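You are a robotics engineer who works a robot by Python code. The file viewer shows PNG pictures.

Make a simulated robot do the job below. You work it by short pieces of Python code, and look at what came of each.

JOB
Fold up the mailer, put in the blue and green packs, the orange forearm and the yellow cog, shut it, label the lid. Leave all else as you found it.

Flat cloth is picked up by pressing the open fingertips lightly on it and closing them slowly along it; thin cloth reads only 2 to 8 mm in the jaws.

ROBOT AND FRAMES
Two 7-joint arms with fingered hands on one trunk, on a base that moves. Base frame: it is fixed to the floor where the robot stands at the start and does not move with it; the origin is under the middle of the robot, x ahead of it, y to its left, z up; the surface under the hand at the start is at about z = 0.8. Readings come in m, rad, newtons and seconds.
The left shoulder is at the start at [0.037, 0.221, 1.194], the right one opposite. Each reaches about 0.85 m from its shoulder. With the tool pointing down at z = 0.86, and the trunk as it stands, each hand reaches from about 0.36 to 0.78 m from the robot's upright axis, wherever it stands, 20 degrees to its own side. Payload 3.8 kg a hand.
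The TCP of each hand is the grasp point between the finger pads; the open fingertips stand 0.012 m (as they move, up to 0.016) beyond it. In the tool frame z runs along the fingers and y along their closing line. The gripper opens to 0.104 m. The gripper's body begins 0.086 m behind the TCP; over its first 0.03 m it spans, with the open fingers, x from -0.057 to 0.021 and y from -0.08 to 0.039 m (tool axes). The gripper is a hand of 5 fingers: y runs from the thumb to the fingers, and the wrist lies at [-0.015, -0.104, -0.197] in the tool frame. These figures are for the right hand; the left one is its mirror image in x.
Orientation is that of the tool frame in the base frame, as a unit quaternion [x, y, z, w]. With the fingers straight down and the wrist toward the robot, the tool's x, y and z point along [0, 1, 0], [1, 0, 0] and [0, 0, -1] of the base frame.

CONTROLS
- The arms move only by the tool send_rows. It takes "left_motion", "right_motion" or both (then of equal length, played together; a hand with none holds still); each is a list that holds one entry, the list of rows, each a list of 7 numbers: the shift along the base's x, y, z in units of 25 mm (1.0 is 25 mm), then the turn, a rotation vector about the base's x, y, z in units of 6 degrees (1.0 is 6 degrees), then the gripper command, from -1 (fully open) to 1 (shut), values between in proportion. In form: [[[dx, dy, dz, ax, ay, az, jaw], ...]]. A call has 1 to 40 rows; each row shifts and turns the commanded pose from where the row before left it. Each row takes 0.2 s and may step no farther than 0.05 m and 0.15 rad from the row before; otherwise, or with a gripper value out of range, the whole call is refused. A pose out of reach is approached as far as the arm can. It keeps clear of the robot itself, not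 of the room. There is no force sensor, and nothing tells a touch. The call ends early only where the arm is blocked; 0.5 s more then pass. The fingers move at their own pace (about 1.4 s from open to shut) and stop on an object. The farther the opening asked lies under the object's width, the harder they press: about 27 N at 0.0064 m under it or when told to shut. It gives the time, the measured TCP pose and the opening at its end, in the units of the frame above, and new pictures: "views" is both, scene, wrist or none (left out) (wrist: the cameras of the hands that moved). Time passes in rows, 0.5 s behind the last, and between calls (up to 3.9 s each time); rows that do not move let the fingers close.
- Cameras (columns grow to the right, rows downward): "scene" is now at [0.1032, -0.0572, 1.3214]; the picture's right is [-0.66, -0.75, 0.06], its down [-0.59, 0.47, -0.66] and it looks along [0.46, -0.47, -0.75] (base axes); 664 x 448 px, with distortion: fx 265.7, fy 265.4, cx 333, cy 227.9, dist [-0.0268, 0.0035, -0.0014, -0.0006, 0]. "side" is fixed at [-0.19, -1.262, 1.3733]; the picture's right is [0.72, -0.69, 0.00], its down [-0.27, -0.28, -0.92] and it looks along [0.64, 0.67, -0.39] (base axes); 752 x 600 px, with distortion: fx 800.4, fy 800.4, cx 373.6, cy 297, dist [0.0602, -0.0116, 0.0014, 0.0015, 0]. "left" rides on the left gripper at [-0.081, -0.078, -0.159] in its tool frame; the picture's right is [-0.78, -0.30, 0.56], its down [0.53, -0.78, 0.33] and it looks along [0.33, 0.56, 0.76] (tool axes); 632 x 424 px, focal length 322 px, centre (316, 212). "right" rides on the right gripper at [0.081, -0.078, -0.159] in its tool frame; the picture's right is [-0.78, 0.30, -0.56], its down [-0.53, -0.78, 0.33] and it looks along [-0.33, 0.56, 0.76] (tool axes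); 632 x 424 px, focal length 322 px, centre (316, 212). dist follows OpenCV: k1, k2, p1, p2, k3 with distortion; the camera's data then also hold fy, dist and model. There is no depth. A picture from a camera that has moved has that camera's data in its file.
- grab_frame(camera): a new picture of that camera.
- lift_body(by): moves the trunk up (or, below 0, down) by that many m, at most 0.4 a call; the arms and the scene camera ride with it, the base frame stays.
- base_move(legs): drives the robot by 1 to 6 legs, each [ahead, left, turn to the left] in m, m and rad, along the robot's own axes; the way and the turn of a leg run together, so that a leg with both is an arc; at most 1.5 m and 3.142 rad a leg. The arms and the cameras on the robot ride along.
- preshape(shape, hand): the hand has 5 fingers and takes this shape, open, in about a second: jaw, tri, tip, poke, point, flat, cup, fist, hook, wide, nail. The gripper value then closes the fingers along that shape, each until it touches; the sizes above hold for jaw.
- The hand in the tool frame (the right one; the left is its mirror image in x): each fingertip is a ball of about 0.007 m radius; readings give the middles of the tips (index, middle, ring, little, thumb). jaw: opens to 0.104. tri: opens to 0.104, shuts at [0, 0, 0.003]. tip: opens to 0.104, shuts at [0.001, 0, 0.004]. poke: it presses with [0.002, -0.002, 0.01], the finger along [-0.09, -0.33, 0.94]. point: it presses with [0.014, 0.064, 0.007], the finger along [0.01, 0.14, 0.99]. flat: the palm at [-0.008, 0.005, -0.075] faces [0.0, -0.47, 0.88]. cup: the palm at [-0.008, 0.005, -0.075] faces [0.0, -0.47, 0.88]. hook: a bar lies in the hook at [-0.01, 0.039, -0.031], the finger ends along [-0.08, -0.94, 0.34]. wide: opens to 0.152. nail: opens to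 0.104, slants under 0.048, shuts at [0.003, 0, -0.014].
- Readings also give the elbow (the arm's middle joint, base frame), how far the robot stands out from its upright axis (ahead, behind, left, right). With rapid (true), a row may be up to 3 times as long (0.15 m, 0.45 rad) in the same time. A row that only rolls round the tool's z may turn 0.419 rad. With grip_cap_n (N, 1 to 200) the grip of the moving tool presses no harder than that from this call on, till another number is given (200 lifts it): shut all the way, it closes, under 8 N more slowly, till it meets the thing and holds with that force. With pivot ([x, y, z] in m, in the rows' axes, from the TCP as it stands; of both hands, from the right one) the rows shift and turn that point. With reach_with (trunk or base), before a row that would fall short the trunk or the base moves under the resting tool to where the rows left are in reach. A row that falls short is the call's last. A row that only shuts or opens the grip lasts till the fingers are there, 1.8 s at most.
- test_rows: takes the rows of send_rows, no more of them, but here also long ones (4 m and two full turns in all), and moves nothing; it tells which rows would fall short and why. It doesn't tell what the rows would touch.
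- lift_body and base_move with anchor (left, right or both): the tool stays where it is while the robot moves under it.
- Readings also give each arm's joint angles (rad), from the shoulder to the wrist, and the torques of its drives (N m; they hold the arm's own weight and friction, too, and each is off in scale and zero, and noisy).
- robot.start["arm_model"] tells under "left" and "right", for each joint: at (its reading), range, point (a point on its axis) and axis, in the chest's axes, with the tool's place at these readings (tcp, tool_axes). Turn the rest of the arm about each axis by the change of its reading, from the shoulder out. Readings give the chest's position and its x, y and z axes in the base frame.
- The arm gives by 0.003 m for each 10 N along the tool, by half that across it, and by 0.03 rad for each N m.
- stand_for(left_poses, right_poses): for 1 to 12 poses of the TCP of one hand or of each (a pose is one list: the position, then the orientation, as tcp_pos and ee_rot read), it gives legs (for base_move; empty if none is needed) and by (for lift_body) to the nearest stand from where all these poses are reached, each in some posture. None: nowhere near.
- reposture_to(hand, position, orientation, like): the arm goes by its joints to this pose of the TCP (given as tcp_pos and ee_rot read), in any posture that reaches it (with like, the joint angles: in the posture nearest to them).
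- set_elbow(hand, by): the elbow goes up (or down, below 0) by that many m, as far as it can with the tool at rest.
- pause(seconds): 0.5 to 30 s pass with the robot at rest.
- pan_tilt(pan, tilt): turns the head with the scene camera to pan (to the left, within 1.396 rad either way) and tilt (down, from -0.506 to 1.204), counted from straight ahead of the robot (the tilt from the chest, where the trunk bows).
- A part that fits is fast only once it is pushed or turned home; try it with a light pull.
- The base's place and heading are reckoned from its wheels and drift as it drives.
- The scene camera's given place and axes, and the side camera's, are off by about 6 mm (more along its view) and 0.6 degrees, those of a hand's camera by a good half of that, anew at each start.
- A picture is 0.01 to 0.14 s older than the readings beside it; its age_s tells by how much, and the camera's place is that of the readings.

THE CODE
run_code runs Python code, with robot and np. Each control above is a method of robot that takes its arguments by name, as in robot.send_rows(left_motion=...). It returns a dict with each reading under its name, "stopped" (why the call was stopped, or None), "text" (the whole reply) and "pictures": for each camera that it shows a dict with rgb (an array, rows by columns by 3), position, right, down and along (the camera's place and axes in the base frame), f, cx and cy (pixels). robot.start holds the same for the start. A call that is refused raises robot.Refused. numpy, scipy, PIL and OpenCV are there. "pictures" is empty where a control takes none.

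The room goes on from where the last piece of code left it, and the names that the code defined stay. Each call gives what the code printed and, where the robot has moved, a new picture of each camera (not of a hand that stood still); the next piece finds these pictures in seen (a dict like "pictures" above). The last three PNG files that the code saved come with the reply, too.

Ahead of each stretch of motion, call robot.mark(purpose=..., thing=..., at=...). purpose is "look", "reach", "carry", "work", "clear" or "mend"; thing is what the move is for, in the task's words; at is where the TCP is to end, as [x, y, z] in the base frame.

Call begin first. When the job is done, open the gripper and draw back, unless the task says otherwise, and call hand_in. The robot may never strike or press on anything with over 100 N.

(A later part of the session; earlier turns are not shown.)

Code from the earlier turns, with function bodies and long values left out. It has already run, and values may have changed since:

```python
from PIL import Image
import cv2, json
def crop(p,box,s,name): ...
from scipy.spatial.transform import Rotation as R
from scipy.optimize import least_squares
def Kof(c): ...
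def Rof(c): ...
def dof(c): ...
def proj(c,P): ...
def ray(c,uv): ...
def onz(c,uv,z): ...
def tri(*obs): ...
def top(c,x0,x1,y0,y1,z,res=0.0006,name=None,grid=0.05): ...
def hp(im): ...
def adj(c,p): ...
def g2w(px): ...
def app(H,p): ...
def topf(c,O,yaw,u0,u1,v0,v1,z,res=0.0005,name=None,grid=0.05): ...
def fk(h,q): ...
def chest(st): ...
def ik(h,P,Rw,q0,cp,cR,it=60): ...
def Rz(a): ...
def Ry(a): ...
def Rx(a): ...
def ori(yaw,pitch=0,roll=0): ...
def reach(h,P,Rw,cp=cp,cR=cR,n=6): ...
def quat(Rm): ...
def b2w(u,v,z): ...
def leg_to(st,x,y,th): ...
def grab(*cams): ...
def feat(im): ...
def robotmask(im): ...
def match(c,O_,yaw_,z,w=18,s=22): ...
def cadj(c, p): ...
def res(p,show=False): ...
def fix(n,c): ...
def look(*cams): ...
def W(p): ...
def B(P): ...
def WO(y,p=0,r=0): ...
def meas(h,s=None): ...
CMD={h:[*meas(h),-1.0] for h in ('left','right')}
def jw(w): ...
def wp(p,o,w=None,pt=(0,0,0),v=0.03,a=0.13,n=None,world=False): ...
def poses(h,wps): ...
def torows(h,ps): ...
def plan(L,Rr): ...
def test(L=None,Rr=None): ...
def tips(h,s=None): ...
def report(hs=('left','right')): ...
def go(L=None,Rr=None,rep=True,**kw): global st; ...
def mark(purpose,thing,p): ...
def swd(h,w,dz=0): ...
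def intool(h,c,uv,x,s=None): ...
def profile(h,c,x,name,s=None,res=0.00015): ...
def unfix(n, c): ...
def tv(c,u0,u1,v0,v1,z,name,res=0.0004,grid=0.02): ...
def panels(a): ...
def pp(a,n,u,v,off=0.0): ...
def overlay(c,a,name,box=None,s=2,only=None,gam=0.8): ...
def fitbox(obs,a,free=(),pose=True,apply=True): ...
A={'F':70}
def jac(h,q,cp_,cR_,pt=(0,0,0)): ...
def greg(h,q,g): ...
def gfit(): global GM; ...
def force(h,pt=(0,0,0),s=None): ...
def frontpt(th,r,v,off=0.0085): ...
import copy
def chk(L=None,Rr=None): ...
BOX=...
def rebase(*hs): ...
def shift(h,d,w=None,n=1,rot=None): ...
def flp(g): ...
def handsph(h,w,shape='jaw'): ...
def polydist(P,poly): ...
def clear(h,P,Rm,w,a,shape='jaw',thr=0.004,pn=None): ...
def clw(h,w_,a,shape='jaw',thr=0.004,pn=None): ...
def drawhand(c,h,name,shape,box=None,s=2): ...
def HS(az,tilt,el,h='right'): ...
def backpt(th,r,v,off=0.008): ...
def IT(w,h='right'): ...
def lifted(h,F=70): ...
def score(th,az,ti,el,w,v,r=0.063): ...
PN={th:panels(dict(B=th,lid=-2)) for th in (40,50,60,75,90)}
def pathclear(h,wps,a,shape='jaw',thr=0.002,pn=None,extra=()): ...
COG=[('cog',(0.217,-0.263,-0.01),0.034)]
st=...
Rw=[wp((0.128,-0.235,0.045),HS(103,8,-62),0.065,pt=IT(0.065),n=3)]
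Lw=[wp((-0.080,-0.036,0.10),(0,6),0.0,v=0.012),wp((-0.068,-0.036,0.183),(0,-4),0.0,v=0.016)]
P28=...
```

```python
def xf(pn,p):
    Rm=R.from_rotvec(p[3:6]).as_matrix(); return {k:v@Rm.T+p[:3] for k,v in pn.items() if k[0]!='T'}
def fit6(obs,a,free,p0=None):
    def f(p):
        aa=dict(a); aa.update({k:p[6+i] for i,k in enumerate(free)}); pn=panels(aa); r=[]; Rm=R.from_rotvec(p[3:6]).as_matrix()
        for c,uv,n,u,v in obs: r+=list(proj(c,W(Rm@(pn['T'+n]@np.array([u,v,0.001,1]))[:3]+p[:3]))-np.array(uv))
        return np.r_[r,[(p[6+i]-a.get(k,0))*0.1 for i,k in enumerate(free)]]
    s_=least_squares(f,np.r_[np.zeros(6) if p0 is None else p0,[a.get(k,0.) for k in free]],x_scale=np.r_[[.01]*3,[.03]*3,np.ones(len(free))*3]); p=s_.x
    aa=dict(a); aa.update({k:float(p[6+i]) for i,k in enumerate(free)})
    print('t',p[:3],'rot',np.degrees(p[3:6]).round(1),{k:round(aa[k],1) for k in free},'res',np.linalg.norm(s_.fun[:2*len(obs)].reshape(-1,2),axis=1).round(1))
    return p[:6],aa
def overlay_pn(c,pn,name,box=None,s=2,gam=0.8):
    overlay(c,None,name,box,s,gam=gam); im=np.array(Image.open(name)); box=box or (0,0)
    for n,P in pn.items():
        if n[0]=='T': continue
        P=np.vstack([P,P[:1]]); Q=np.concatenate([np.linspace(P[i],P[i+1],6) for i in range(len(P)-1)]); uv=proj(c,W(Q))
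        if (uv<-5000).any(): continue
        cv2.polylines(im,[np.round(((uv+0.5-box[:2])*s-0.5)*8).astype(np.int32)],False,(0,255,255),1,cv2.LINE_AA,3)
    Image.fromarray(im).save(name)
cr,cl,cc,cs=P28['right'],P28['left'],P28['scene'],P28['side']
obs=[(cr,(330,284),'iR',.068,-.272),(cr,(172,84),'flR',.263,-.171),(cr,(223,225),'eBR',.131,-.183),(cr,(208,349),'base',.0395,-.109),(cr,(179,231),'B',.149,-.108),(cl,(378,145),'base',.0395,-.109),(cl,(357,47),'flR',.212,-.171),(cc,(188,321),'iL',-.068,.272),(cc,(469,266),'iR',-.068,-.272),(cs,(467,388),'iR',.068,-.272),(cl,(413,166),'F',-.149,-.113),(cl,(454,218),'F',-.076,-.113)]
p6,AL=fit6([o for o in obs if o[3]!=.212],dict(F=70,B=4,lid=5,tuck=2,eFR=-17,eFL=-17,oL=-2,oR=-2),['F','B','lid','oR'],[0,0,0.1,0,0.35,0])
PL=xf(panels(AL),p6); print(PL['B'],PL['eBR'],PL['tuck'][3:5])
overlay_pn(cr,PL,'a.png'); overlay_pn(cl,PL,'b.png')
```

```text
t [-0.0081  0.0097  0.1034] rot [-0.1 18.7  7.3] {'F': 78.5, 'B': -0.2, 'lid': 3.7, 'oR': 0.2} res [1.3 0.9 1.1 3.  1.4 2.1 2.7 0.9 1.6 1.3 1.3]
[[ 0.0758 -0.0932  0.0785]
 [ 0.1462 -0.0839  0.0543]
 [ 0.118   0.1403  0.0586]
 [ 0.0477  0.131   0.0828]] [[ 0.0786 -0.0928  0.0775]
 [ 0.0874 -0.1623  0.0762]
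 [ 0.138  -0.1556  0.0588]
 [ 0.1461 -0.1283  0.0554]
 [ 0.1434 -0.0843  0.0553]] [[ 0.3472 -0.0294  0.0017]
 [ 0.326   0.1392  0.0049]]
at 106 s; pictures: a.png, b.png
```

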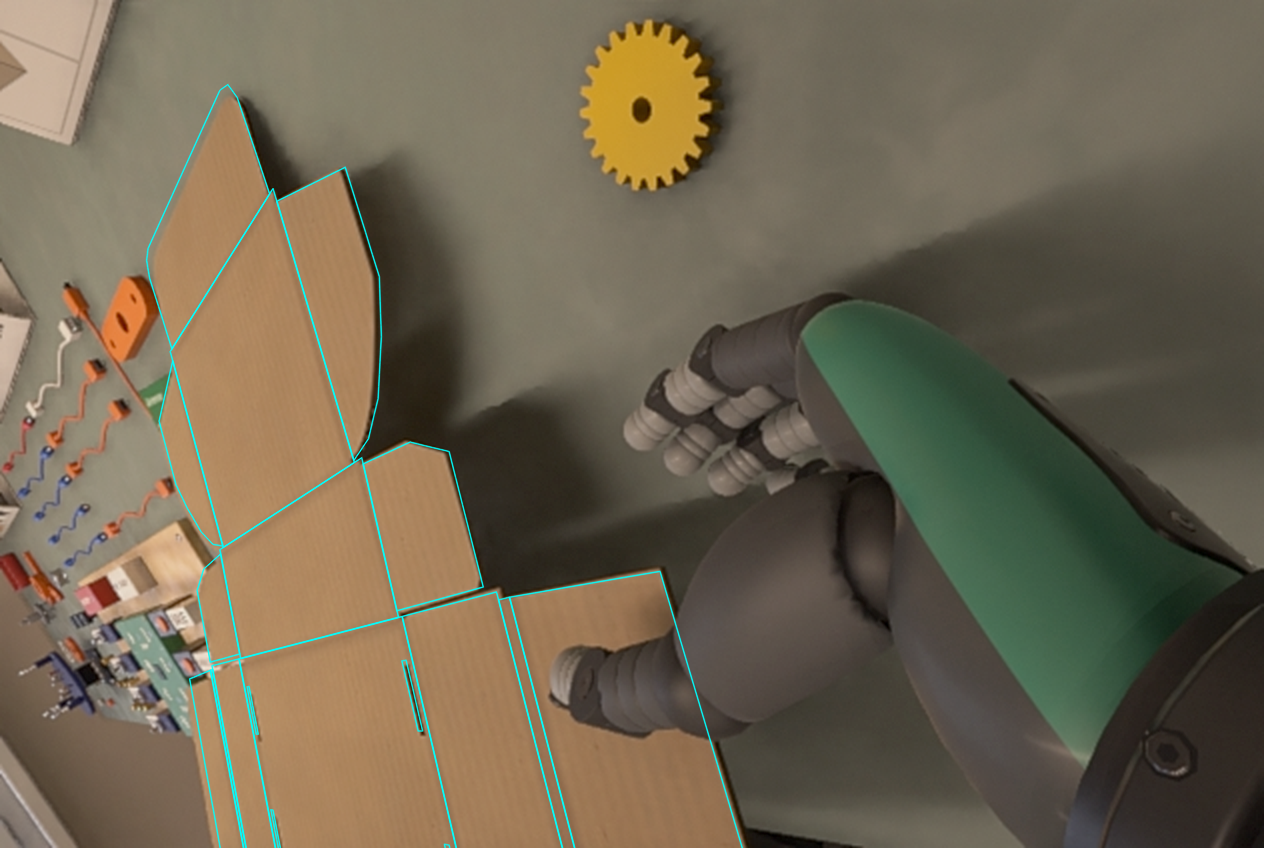

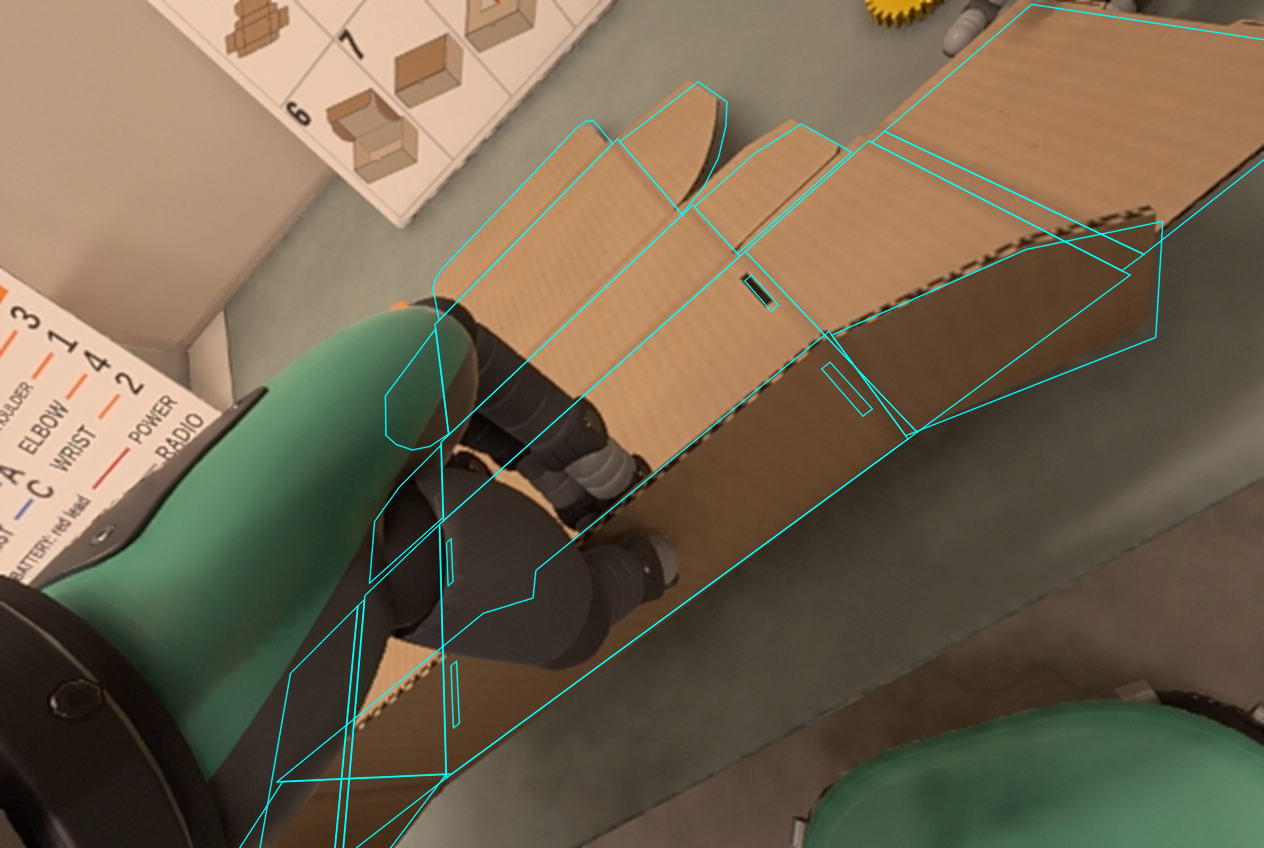

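```python
Bold=copy.deepcopy(BOX); PLw={k:W(v) for k,v in PL.items()}
BOX=dict(o=W((-0.002,-0.018,0)),yaw=Bold['yaw']-2.6)
Pm,Rm_=meas('left')
Lw=[wp((-0.070,-0.036,0.183),(-7.3,-4),0.0,n=8)]
dR=Lw[0]['R']@CMD['left'][1].T
PL2={k:B((v-CMD['left'][0])@dR.T+Lw[0]['P']) for k,v in PLw.items()}
print(PL2['B'],PL2['base'])
Rw=[wp((0.124,-0.17,0.042),HS(103,8,-62),0.065,pt=IT(0.065),n=5),wp((0.122,-0.102,0.042),HS(106,8,-60),0.065,pt=IT(0.065),v=0.012)]
pathclear('right',Rw,None,pn=PL2,thr=0.0)
if chk(Lw,Rw):
    mark('reach','mailer back wall',Rw[-1])
    go(Lw,Rw)
    P29=look(); overlay_pn(P29['right'],PL2,'a.png')
```

```text
[[ 0.0654 -0.111   0.0785]
 [ 0.1364 -0.1108  0.0543]
 [ 0.1369  0.1152  0.0586]
 [ 0.0659  0.1149  0.0828]] [[-0.0748 -0.1151  0.1259]
 [-0.0742  0.1179  0.1302]
 [ 0.066   0.1184  0.0828]
 [ 0.0654 -0.1145  0.0785]]
right 10 {('eBR', 'middle'): -1}
11 rows: ok
left tcp [-0.0713 -0.0328  0.1811] err mm [-1.3  3.2 -1.9] deg 0.9 w 0.0 
   index [-0.0661 -0.0388  0.1752] thumb [-0.0782 -0.0322  0.1797] elbow [-0.25  0.24  0.2 ] 
   q [0.454, 0.002, -0.956, 2.086, -0.112, -1.965, 0.833] tau [10.32, -7.09, 3.24, 5.12, -0.43, 2.12, 0.48]
right tcp [ 0.0971 -0.1115  0.0759] err mm [-0.8 -3.   2.4] deg 0.4 w 0.067 
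   index [ 0.1211 -0.1049  0.0441] thumb [ 0.0761 -0.1102  0.1095] elbow [-0.21 -0.35  0.31] 
   q [0.956, 0.703, -1.26, 0.991, 2.204, -1.082, 0.777] tau [15.07, 1.54, 4.0, 2.62, 1.64, -0.88, 0.11]
at 109 s; pictures: scene, right, left, side, a.png
```

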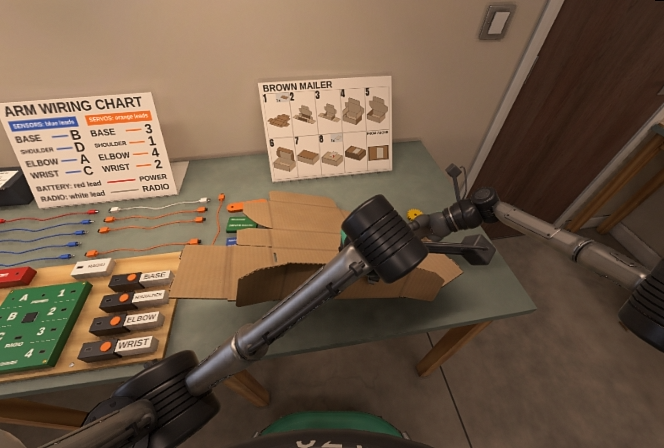

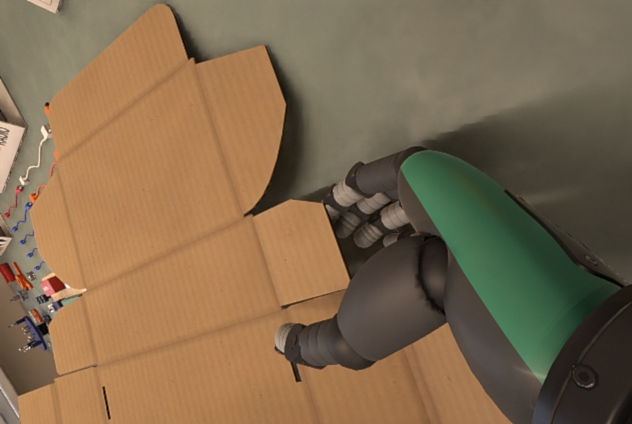

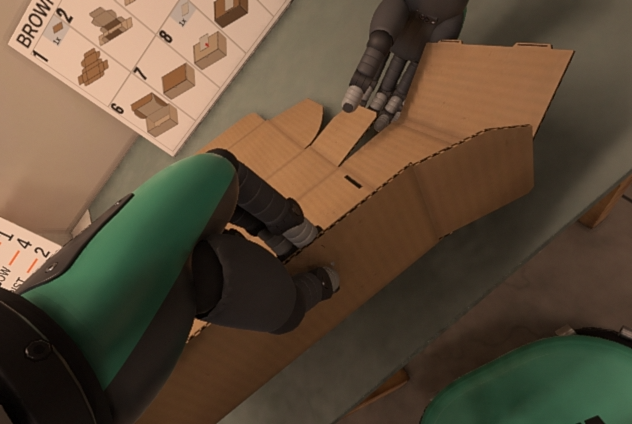

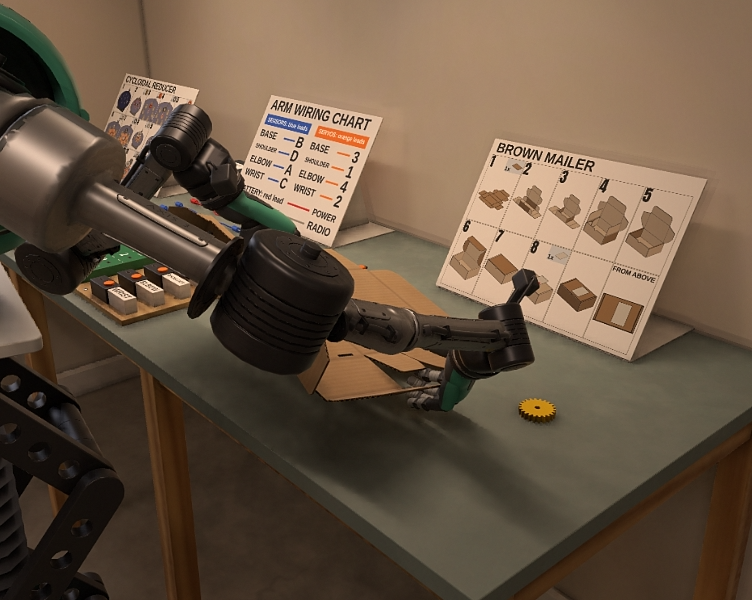

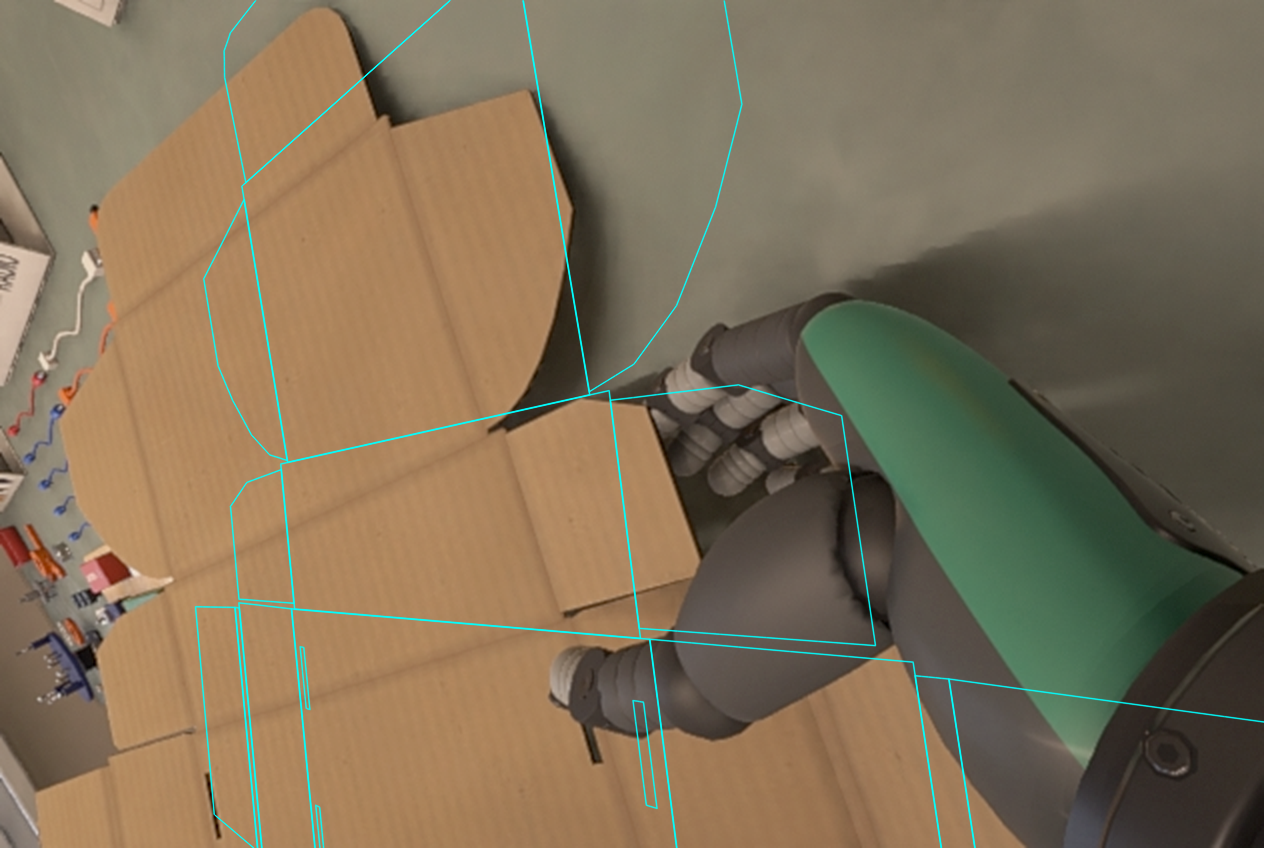

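```python
cr,cl,cc,cs=P29['right'],P29['left'],P29['scene'],P29['side']
obs=[(cr,(264.5,45),'flR',.263,-.171),(cr,(324,203),'eBR',.131,-.183),(cr,(283,307),'base',.0755,-.114),(cr,(246,216),'B',.149,-.108),(cr,(106,403),'base',.0395,.109),(cr,(193,58),'lid',.293,-.105),(cl,(353,182),'base',.0395,-.109),(cl,(574,52),'iR',-.068,-.272),(cl,(427,43),'iR',.068,-.272),(cc,(169,297),'iL',-.068,.272),(cc,(183,245),'iL',.068,.272),(cs,(326,400),'iR',-.068,-.272),(cl,(414,165),'F',-.149,-.113),(cl,(440,238),'F',-.076,-.113)]
p6,AL=fit6(obs,dict(F=75,B=0,lid=3,tuck=2,eFR=-17,eFL=-17,oL=0,oR=10,iR=10,eBR=10),['F','B','lid','oR','iR','eBR','flR'],[0,0,0.1,0,0.35,0])
PL=xf(panels(AL),p6); print(PL['B'],PL['iR'],PL['eBR'],PL['tuck'][3:5],PL['flR'][4:6])
overlay_pn(cr,PL,'a.png'); overlay_pn(cl,PL,'b.png'); print(force('right'),force('left'))
print(clear('right',*meas('right'),0.067,None,pn=PL)); overlay(cs,None,'c.png',(280,300,540,450),5,gam=0.6)
```

```text
t [-0.0258  0.0277  0.1226] rot [16.7 15.8  9.2] {'F': 95.9, 'B': -5.2, 'lid': 4.5, 'oR': -5.5, 'iR': 64.1, 'eBR': 18.1, 'flR': 2.9} res [ 4.3  3.4  8.2  3.5  4.3  3.2  4.2 14.8  1.9  3.3  3.2 40.9  2.1  7. ]
[[ 0.058  -0.065   0.0711]
 [ 0.1269 -0.0486  0.0466]
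 [ 0.1006  0.1651  0.1153]
 [ 0.0316  0.1487  0.1397]] [[-0.0711 -0.1717  0.0773]
 [-0.0454 -0.224   0.123 ]
 [ 0.0838 -0.1973  0.0898]
 [ 0.0637 -0.1439  0.0426]] [[ 0.0607 -0.0643  0.0701]
 [ 0.0766 -0.1325  0.0693]
 [ 0.1263 -0.1207  0.0517]
 [ 0.1314 -0.0927  0.0481]
 [ 0.1242 -0.0492  0.0476]] [[0.3259 0.0196 0.003 ]
 [0.3061 0.1803 0.0547]] [[ 0.1943 -0.0917  0.016 ]
 [ 0.2426 -0.0815  0.003 ]]
(array([ 2.9, -3.8, -1.6]), array([ 0.76,  0.18, -1.91, -0.75,  0.27, -0.07,  0.3 ])) (array([-4.6,  6.2,  0.3]), array([ 0.26, -0.22,  0.7 , -0.26,  0.11, -0.04,  0.04]))
{('eBR', 'index'): 0, ('eBR', 'index_tip'): 0}
at 109 s; pictures: a.png, b.png, c.png
```

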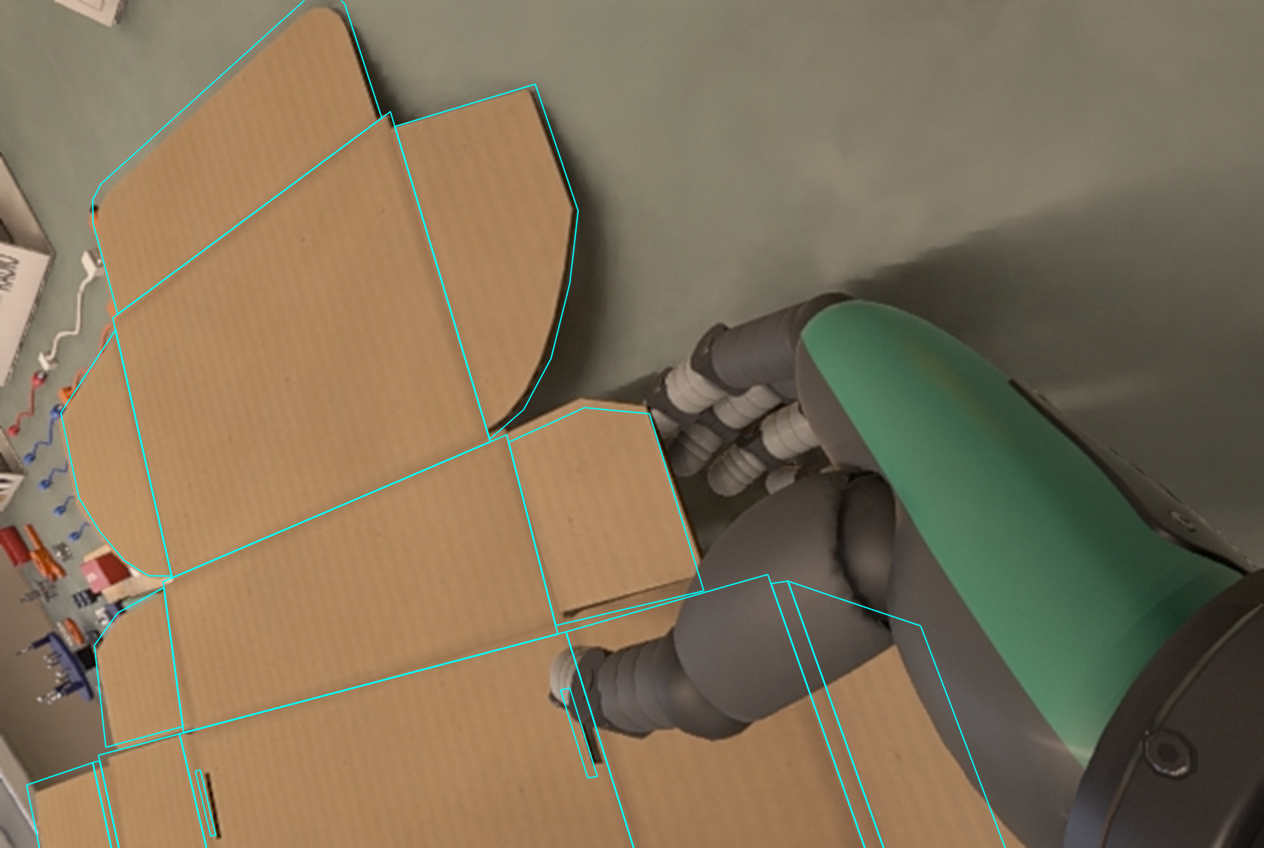

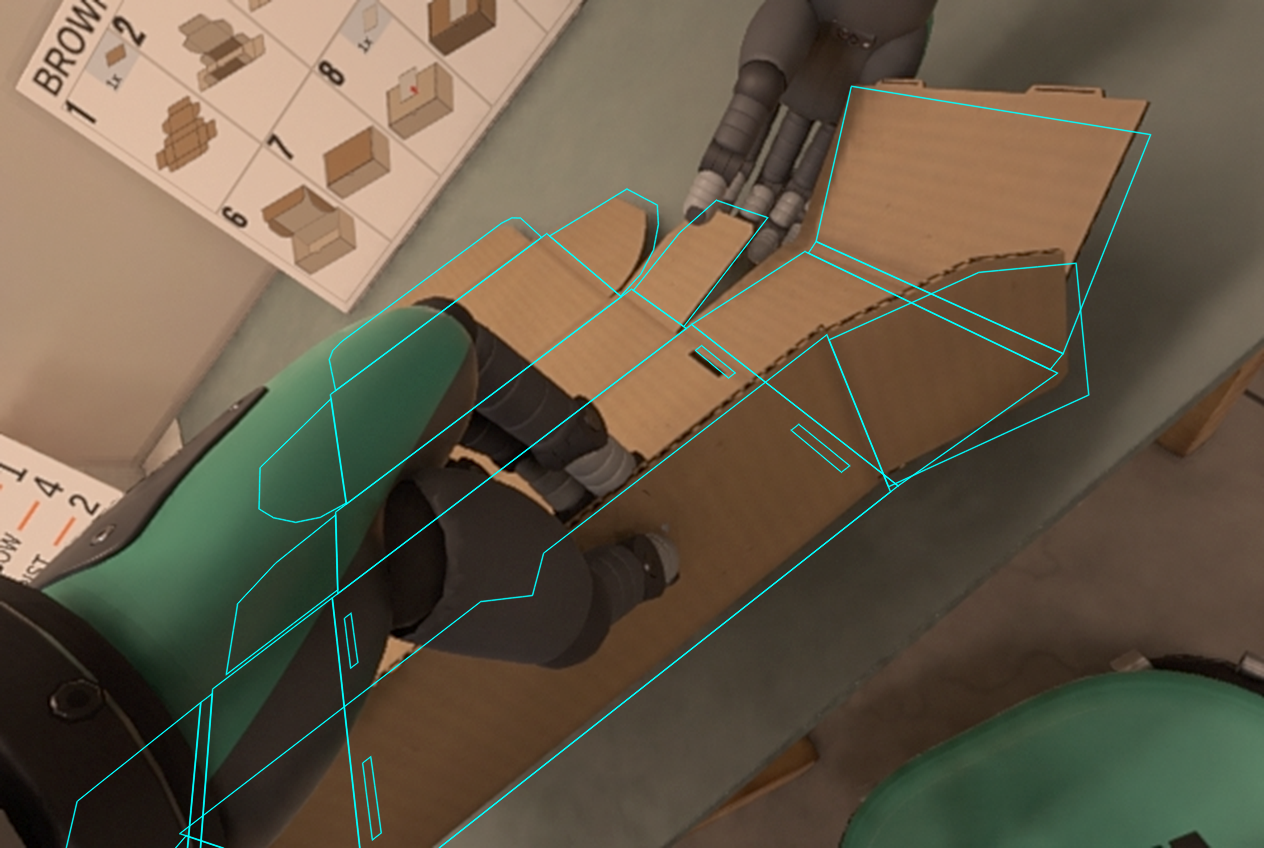

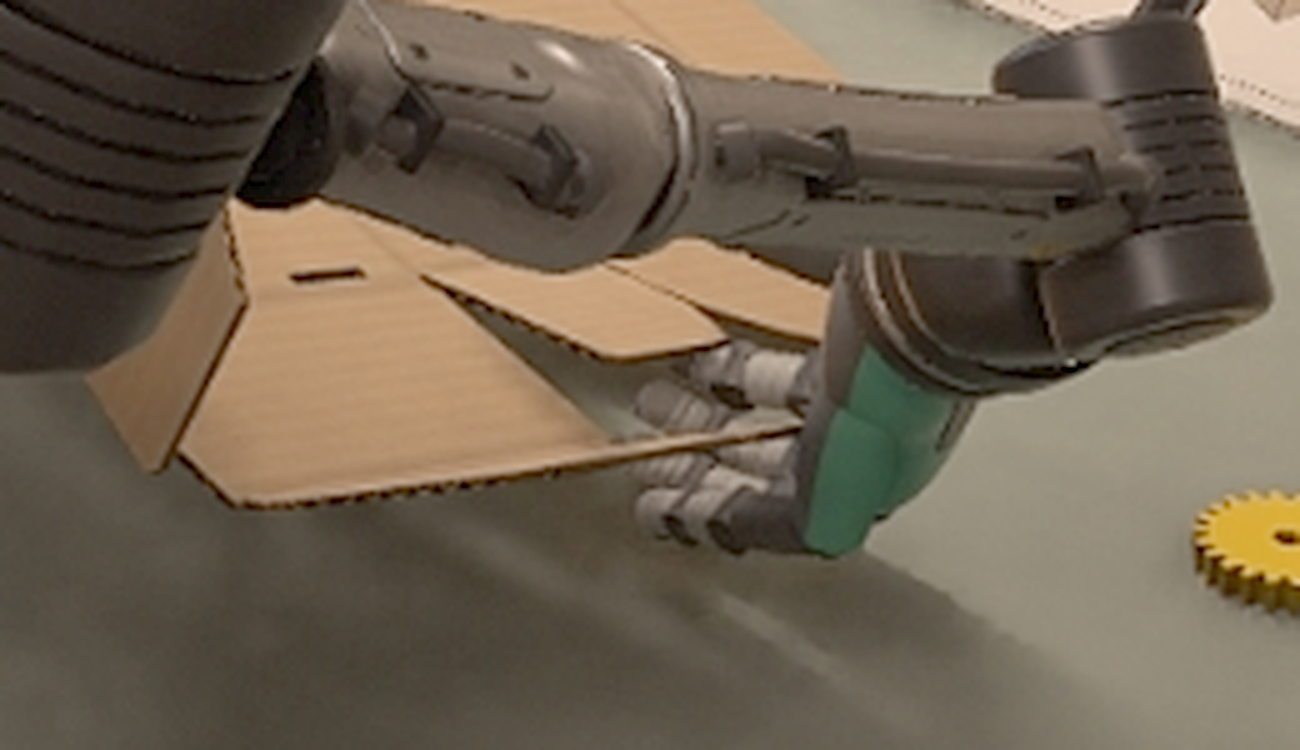

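```python
Rw=[wp((0.128,-0.15,0.042),HS(106,8,-62),0.065,pt=IT(0.065),v=0.015),wp((0.15,-0.205,0.038),HS(103,6,-72),0.065,pt=IT(0.065),v=0.015)]
COG=[('cog',(0.231,-0.235,-0.01),0.034)]
pathclear('right',Rw,{},extra=COG)
if chk(None,Rw):
    mark('mend','free the mailer side panel',Rw[-1])
    go(None,Rw)
    P30=look()
```

```text
8 rows: right hand would fall short: row 8 (row 8: the arm is stretched; short by 0.015 m and 0.052 rad; the last pose is in reach with the trunk moved by -0.1 m; with reach_with the robot looks for a place from which the rows are in reach)
right
at 109 s; pictures: scene, side
```

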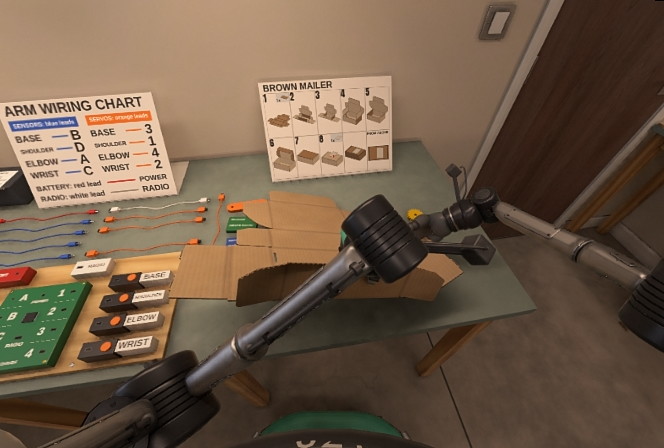

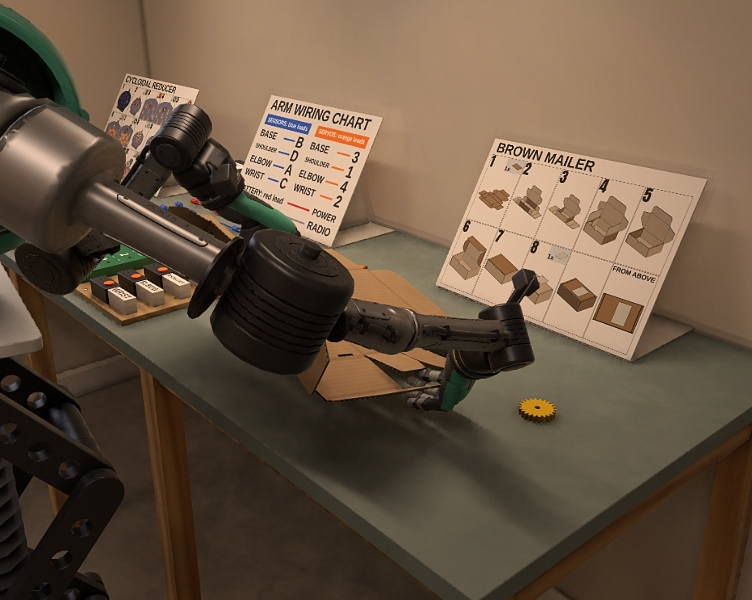

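```python
Rw=[wp((0.122,-0.19,0.042),HS(104,8,-62),0.065,pt=IT(0.065),v=0.015)]
Lw=[3,wp((-0.10,-0.036,0.195),(-7.3,-2),0.0,n=4)]
if chk(Lw,Rw):
    mark('mend','free the mailer side panel',Rw[-1])
    go(Lw,Rw)
    P30=look()
```

```text
7 rows: ok
left tcp [-0.101  -0.0353  0.1958] err mm [-1.   0.7  0.8] deg 0.8 w 0.0 
   index [-0.0956 -0.0414  0.1902] thumb [-0.1079 -0.0347  0.1942] elbow [-0.27  0.24  0.19] 
   q [0.382, -0.026, -1.002, 2.18, -0.227, -2.012, 0.813] tau [8.09, -5.97, 2.09, 5.13, -0.44, 0.54, 0.2]
right tcp [ 0.0977 -0.1977  0.075 ] err mm [-1.  -2.4  0.7] deg 0.2 w 0.0668 
   index [ 0.1209 -0.1923  0.0424] thumb [ 0.0777 -0.1944  0.1106] elbow [-0.21 -0.36  0.32] 
   q [0.958, 0.737, -1.196, 0.801, 2.227, -1.246, 0.681] tau [16.09, 5.86, 3.81, 0.74, 0.94, -0.17, 0.06]
at 111 s; pictures: scene, right, left, side
```

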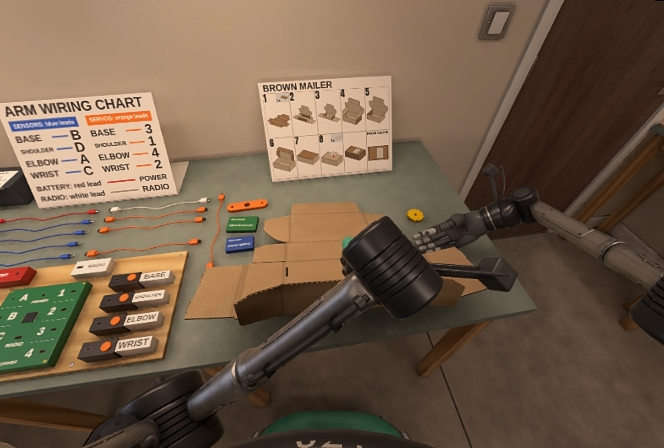

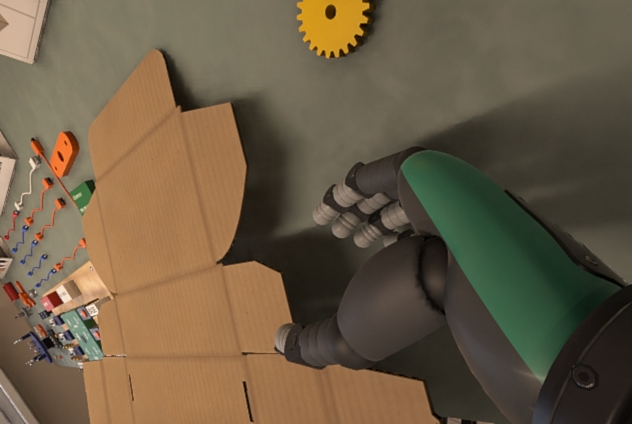

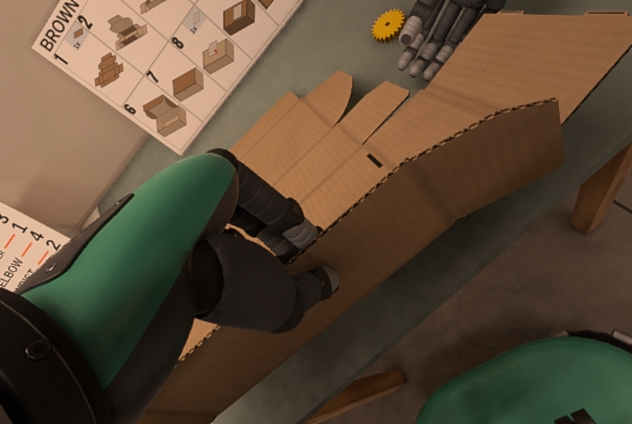

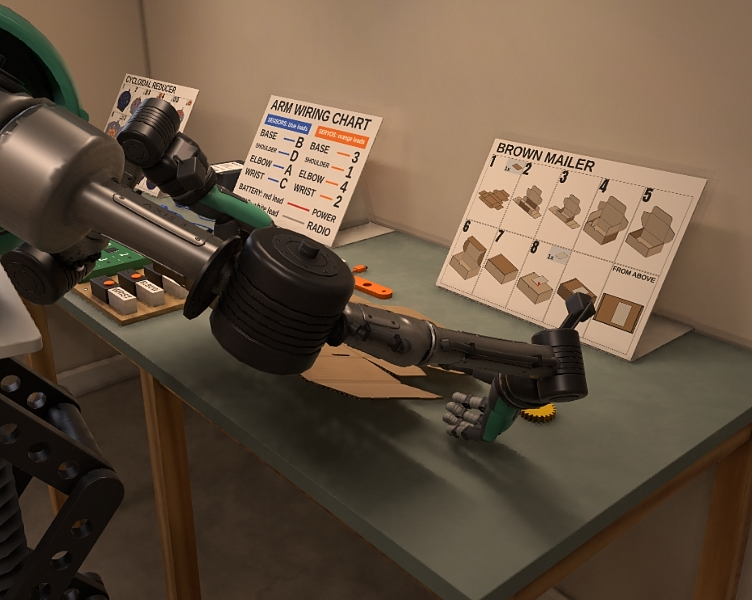

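```python
cr,cl,cc,cs=P30['right'],P30['left'],P30['scene'],P30['side']
obs=[(cr,(231,102),'flR',.263,-.171),(cr,(280,273),'eBR',.131,-.183),(cr,(242,353),'base',.0755,-.114),(cr,(219,263),'B',.149,-.108),(cr,(132,387),'base',.0395,.109),(cr,(178,107),'lid',.293,-.105),(cr,(424,381),'iR',.068,-.272),(cl,(375,161),'base',.0395,-.109),(cl,(484,14),'iR',.068,-.272),(cc,(186,319),'iL',-.068,.272),(cs,(443,397),'iR',.068,-.272),(cl,(402,165),'F',-.149,-.113),(cl,(454,221),'F',-.076,-.113)]
p6,AL=fit6(obs,dict(F=78,B=0,lid=3,tuck=2,eFR=-15,eFL=-15,oL=0,oR=0,iR=15,eBR=0),['F','B','lid','oR','iR','eBR','flR'],[0,0,0.1,0,0.35,0])
PL=xf(panels(AL),p6); print(PL['B'],PL['iR'],PL['eBR'],PL['tuck'][3:5],PL['flR'])
overlay_pn(cr,PL,'a.png'); overlay_pn(cl,PL,'b.png')
```

```text
t [-0.0461  0.0101  0.1165] rot [ 2.2 20.7  4.8] {'F': 81.3, 'B': -0.2, 'lid': 4.0, 'oR': 3.4, 'iR': 5.0, 'eBR': 4.1, 'flR': -0.4} res [0.6 1.1 2.4 0.1 4.4 1.3 3.3 1.1 4.7 4.9 2.3 6.  3.9]
[[ 0.0317 -0.096   0.0856]
 [ 0.1015 -0.0893  0.059 ]
 [ 0.0847  0.1357  0.0708]
 [ 0.0148  0.1291  0.0974]] [[-0.0954 -0.1933  0.137 ]
 [-0.0833 -0.2662  0.1423]
 [ 0.0435 -0.2542  0.0945]
 [ 0.037  -0.1808  0.0871]] [[ 0.0345 -0.0957  0.0846]
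 [ 0.0414 -0.1653  0.0856]
 [ 0.0917 -0.1606  0.0664]
 [ 0.1003 -0.1337  0.0618]
 [ 0.0987 -0.0896  0.0601]] [[ 0.3031 -0.0431  0.0012]
 [ 0.2905  0.1262  0.01  ]] [[ 0.1018 -0.0813  0.0591]
 [ 0.108  -0.0998  0.0566]
 [ 0.1217 -0.1166  0.0517]
 [ 0.1439 -0.1316  0.0444]
 [ 0.1657 -0.1416  0.0373]
 [ 0.2143 -0.1372  0.0225]
 [ 0.2315 -0.0695  0.0198]]
at 111 s; pictures: a.png, b.png
```

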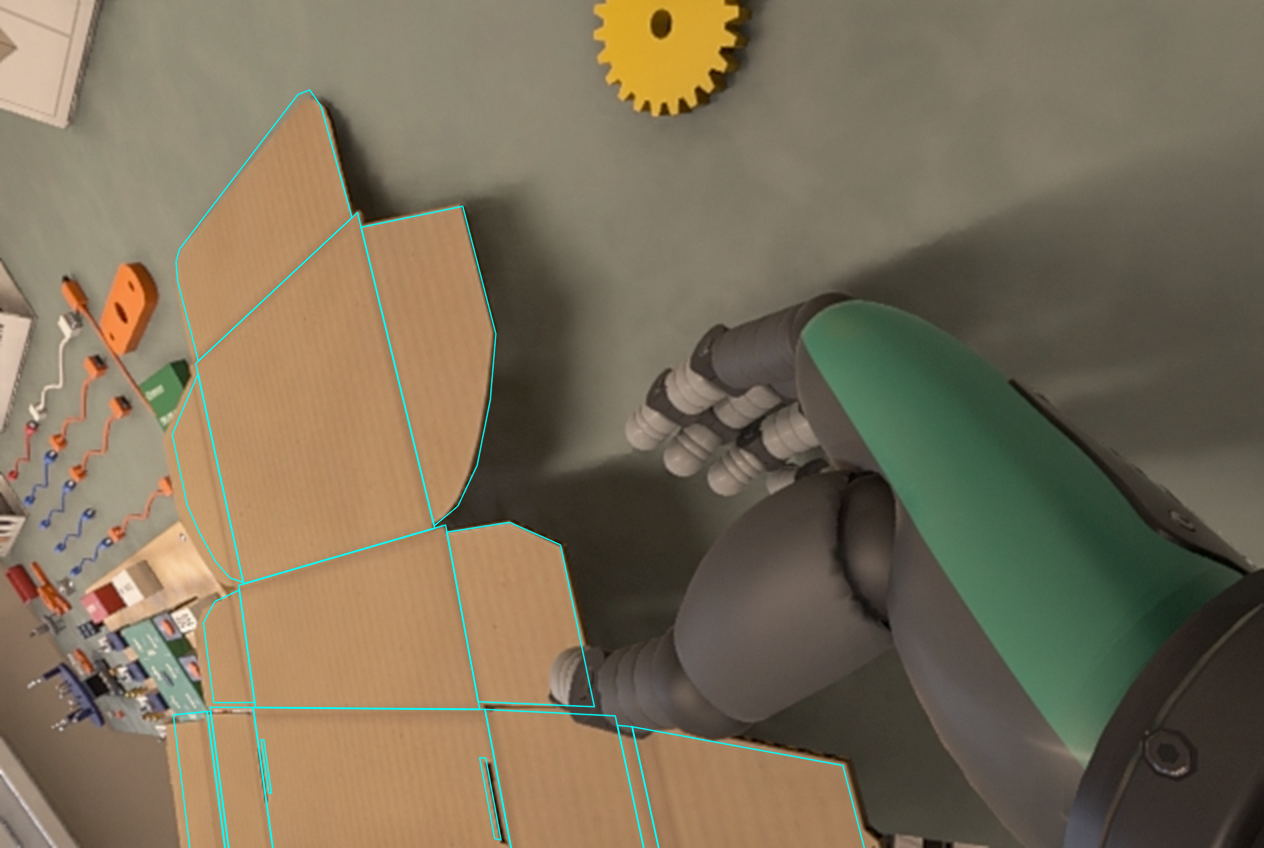

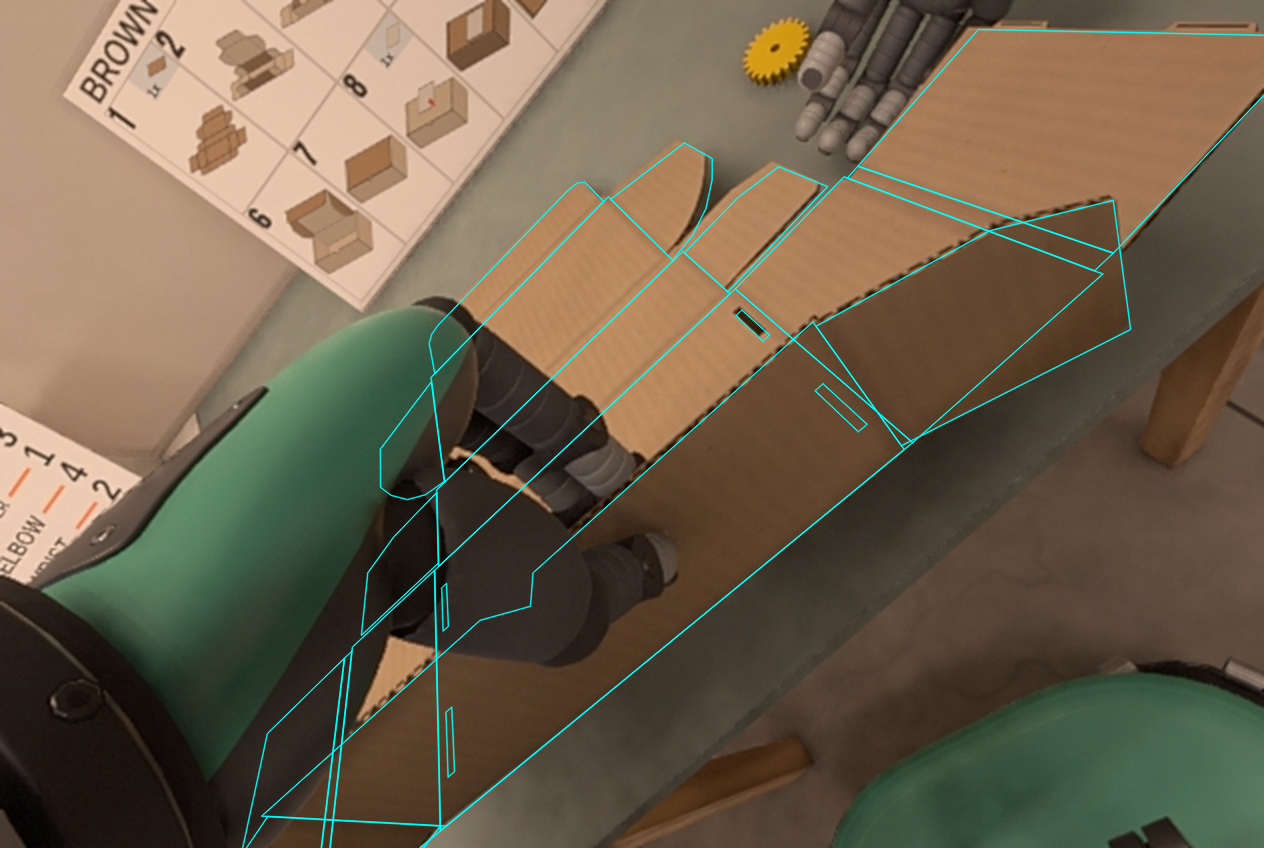

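```python
C_,r_,nm_=handsph('right',0.067); Pm,Rm_=meas('right'); X=B(Pm+C_@Rm_.T); m=(X[:,2]>0.05)&(X[:,2]<0.13); print((X[m,0]-r_[m]).min())
drawhand(P30['side'],'right','c.png','jaw',(420,280,620,450),5)
Lw=[wp((-0.10,-0.036,0.195),(-12.5,-2),0.0,n=4)]
Rw=[2,wp((0.108,-0.14,0.042),HS(104,8,-62),0.065,pt=IT(0.065),v=0.012)]
if chk(Lw,Rw):
    mark('reach','mailer back wall',Rw[-1])
    go(Lw,Rw)
    P31=look()
```

```text
0.05790442042428854
7 rows: ok
left tcp [-0.0992 -0.0348  0.1946] err mm [ 0.8  1.2 -0.4] deg 0.5 w 0.0 
   index [-0.0943 -0.0413  0.189 ] thumb [-0.1059 -0.0336  0.193 ] elbow [-0.27  0.24  0.18] 
   q [0.384, 0.002, -0.991, 2.199, -0.176, -1.972, 0.754] tau [7.65, -5.88, 2.45, 5.43, -0.38, 0.66, 0.16]
right tcp [ 0.0837 -0.146   0.0756] err mm [-1.1 -0.8  1.3] deg 0.3 w 0.0668 
   index [ 0.1067 -0.1407  0.0429] thumb [ 0.0637 -0.1428  0.1112] elbow [-0.23 -0.37  0.32] 
   q [0.927, 0.803, -1.248, 1.059, 2.222, -1.084, 0.806] tau [14.65, 5.42, 4.51, 0.73, 0.96, -0.14, 0.02]
at 113 s; pictures: scene, right, left, side, c.png
```

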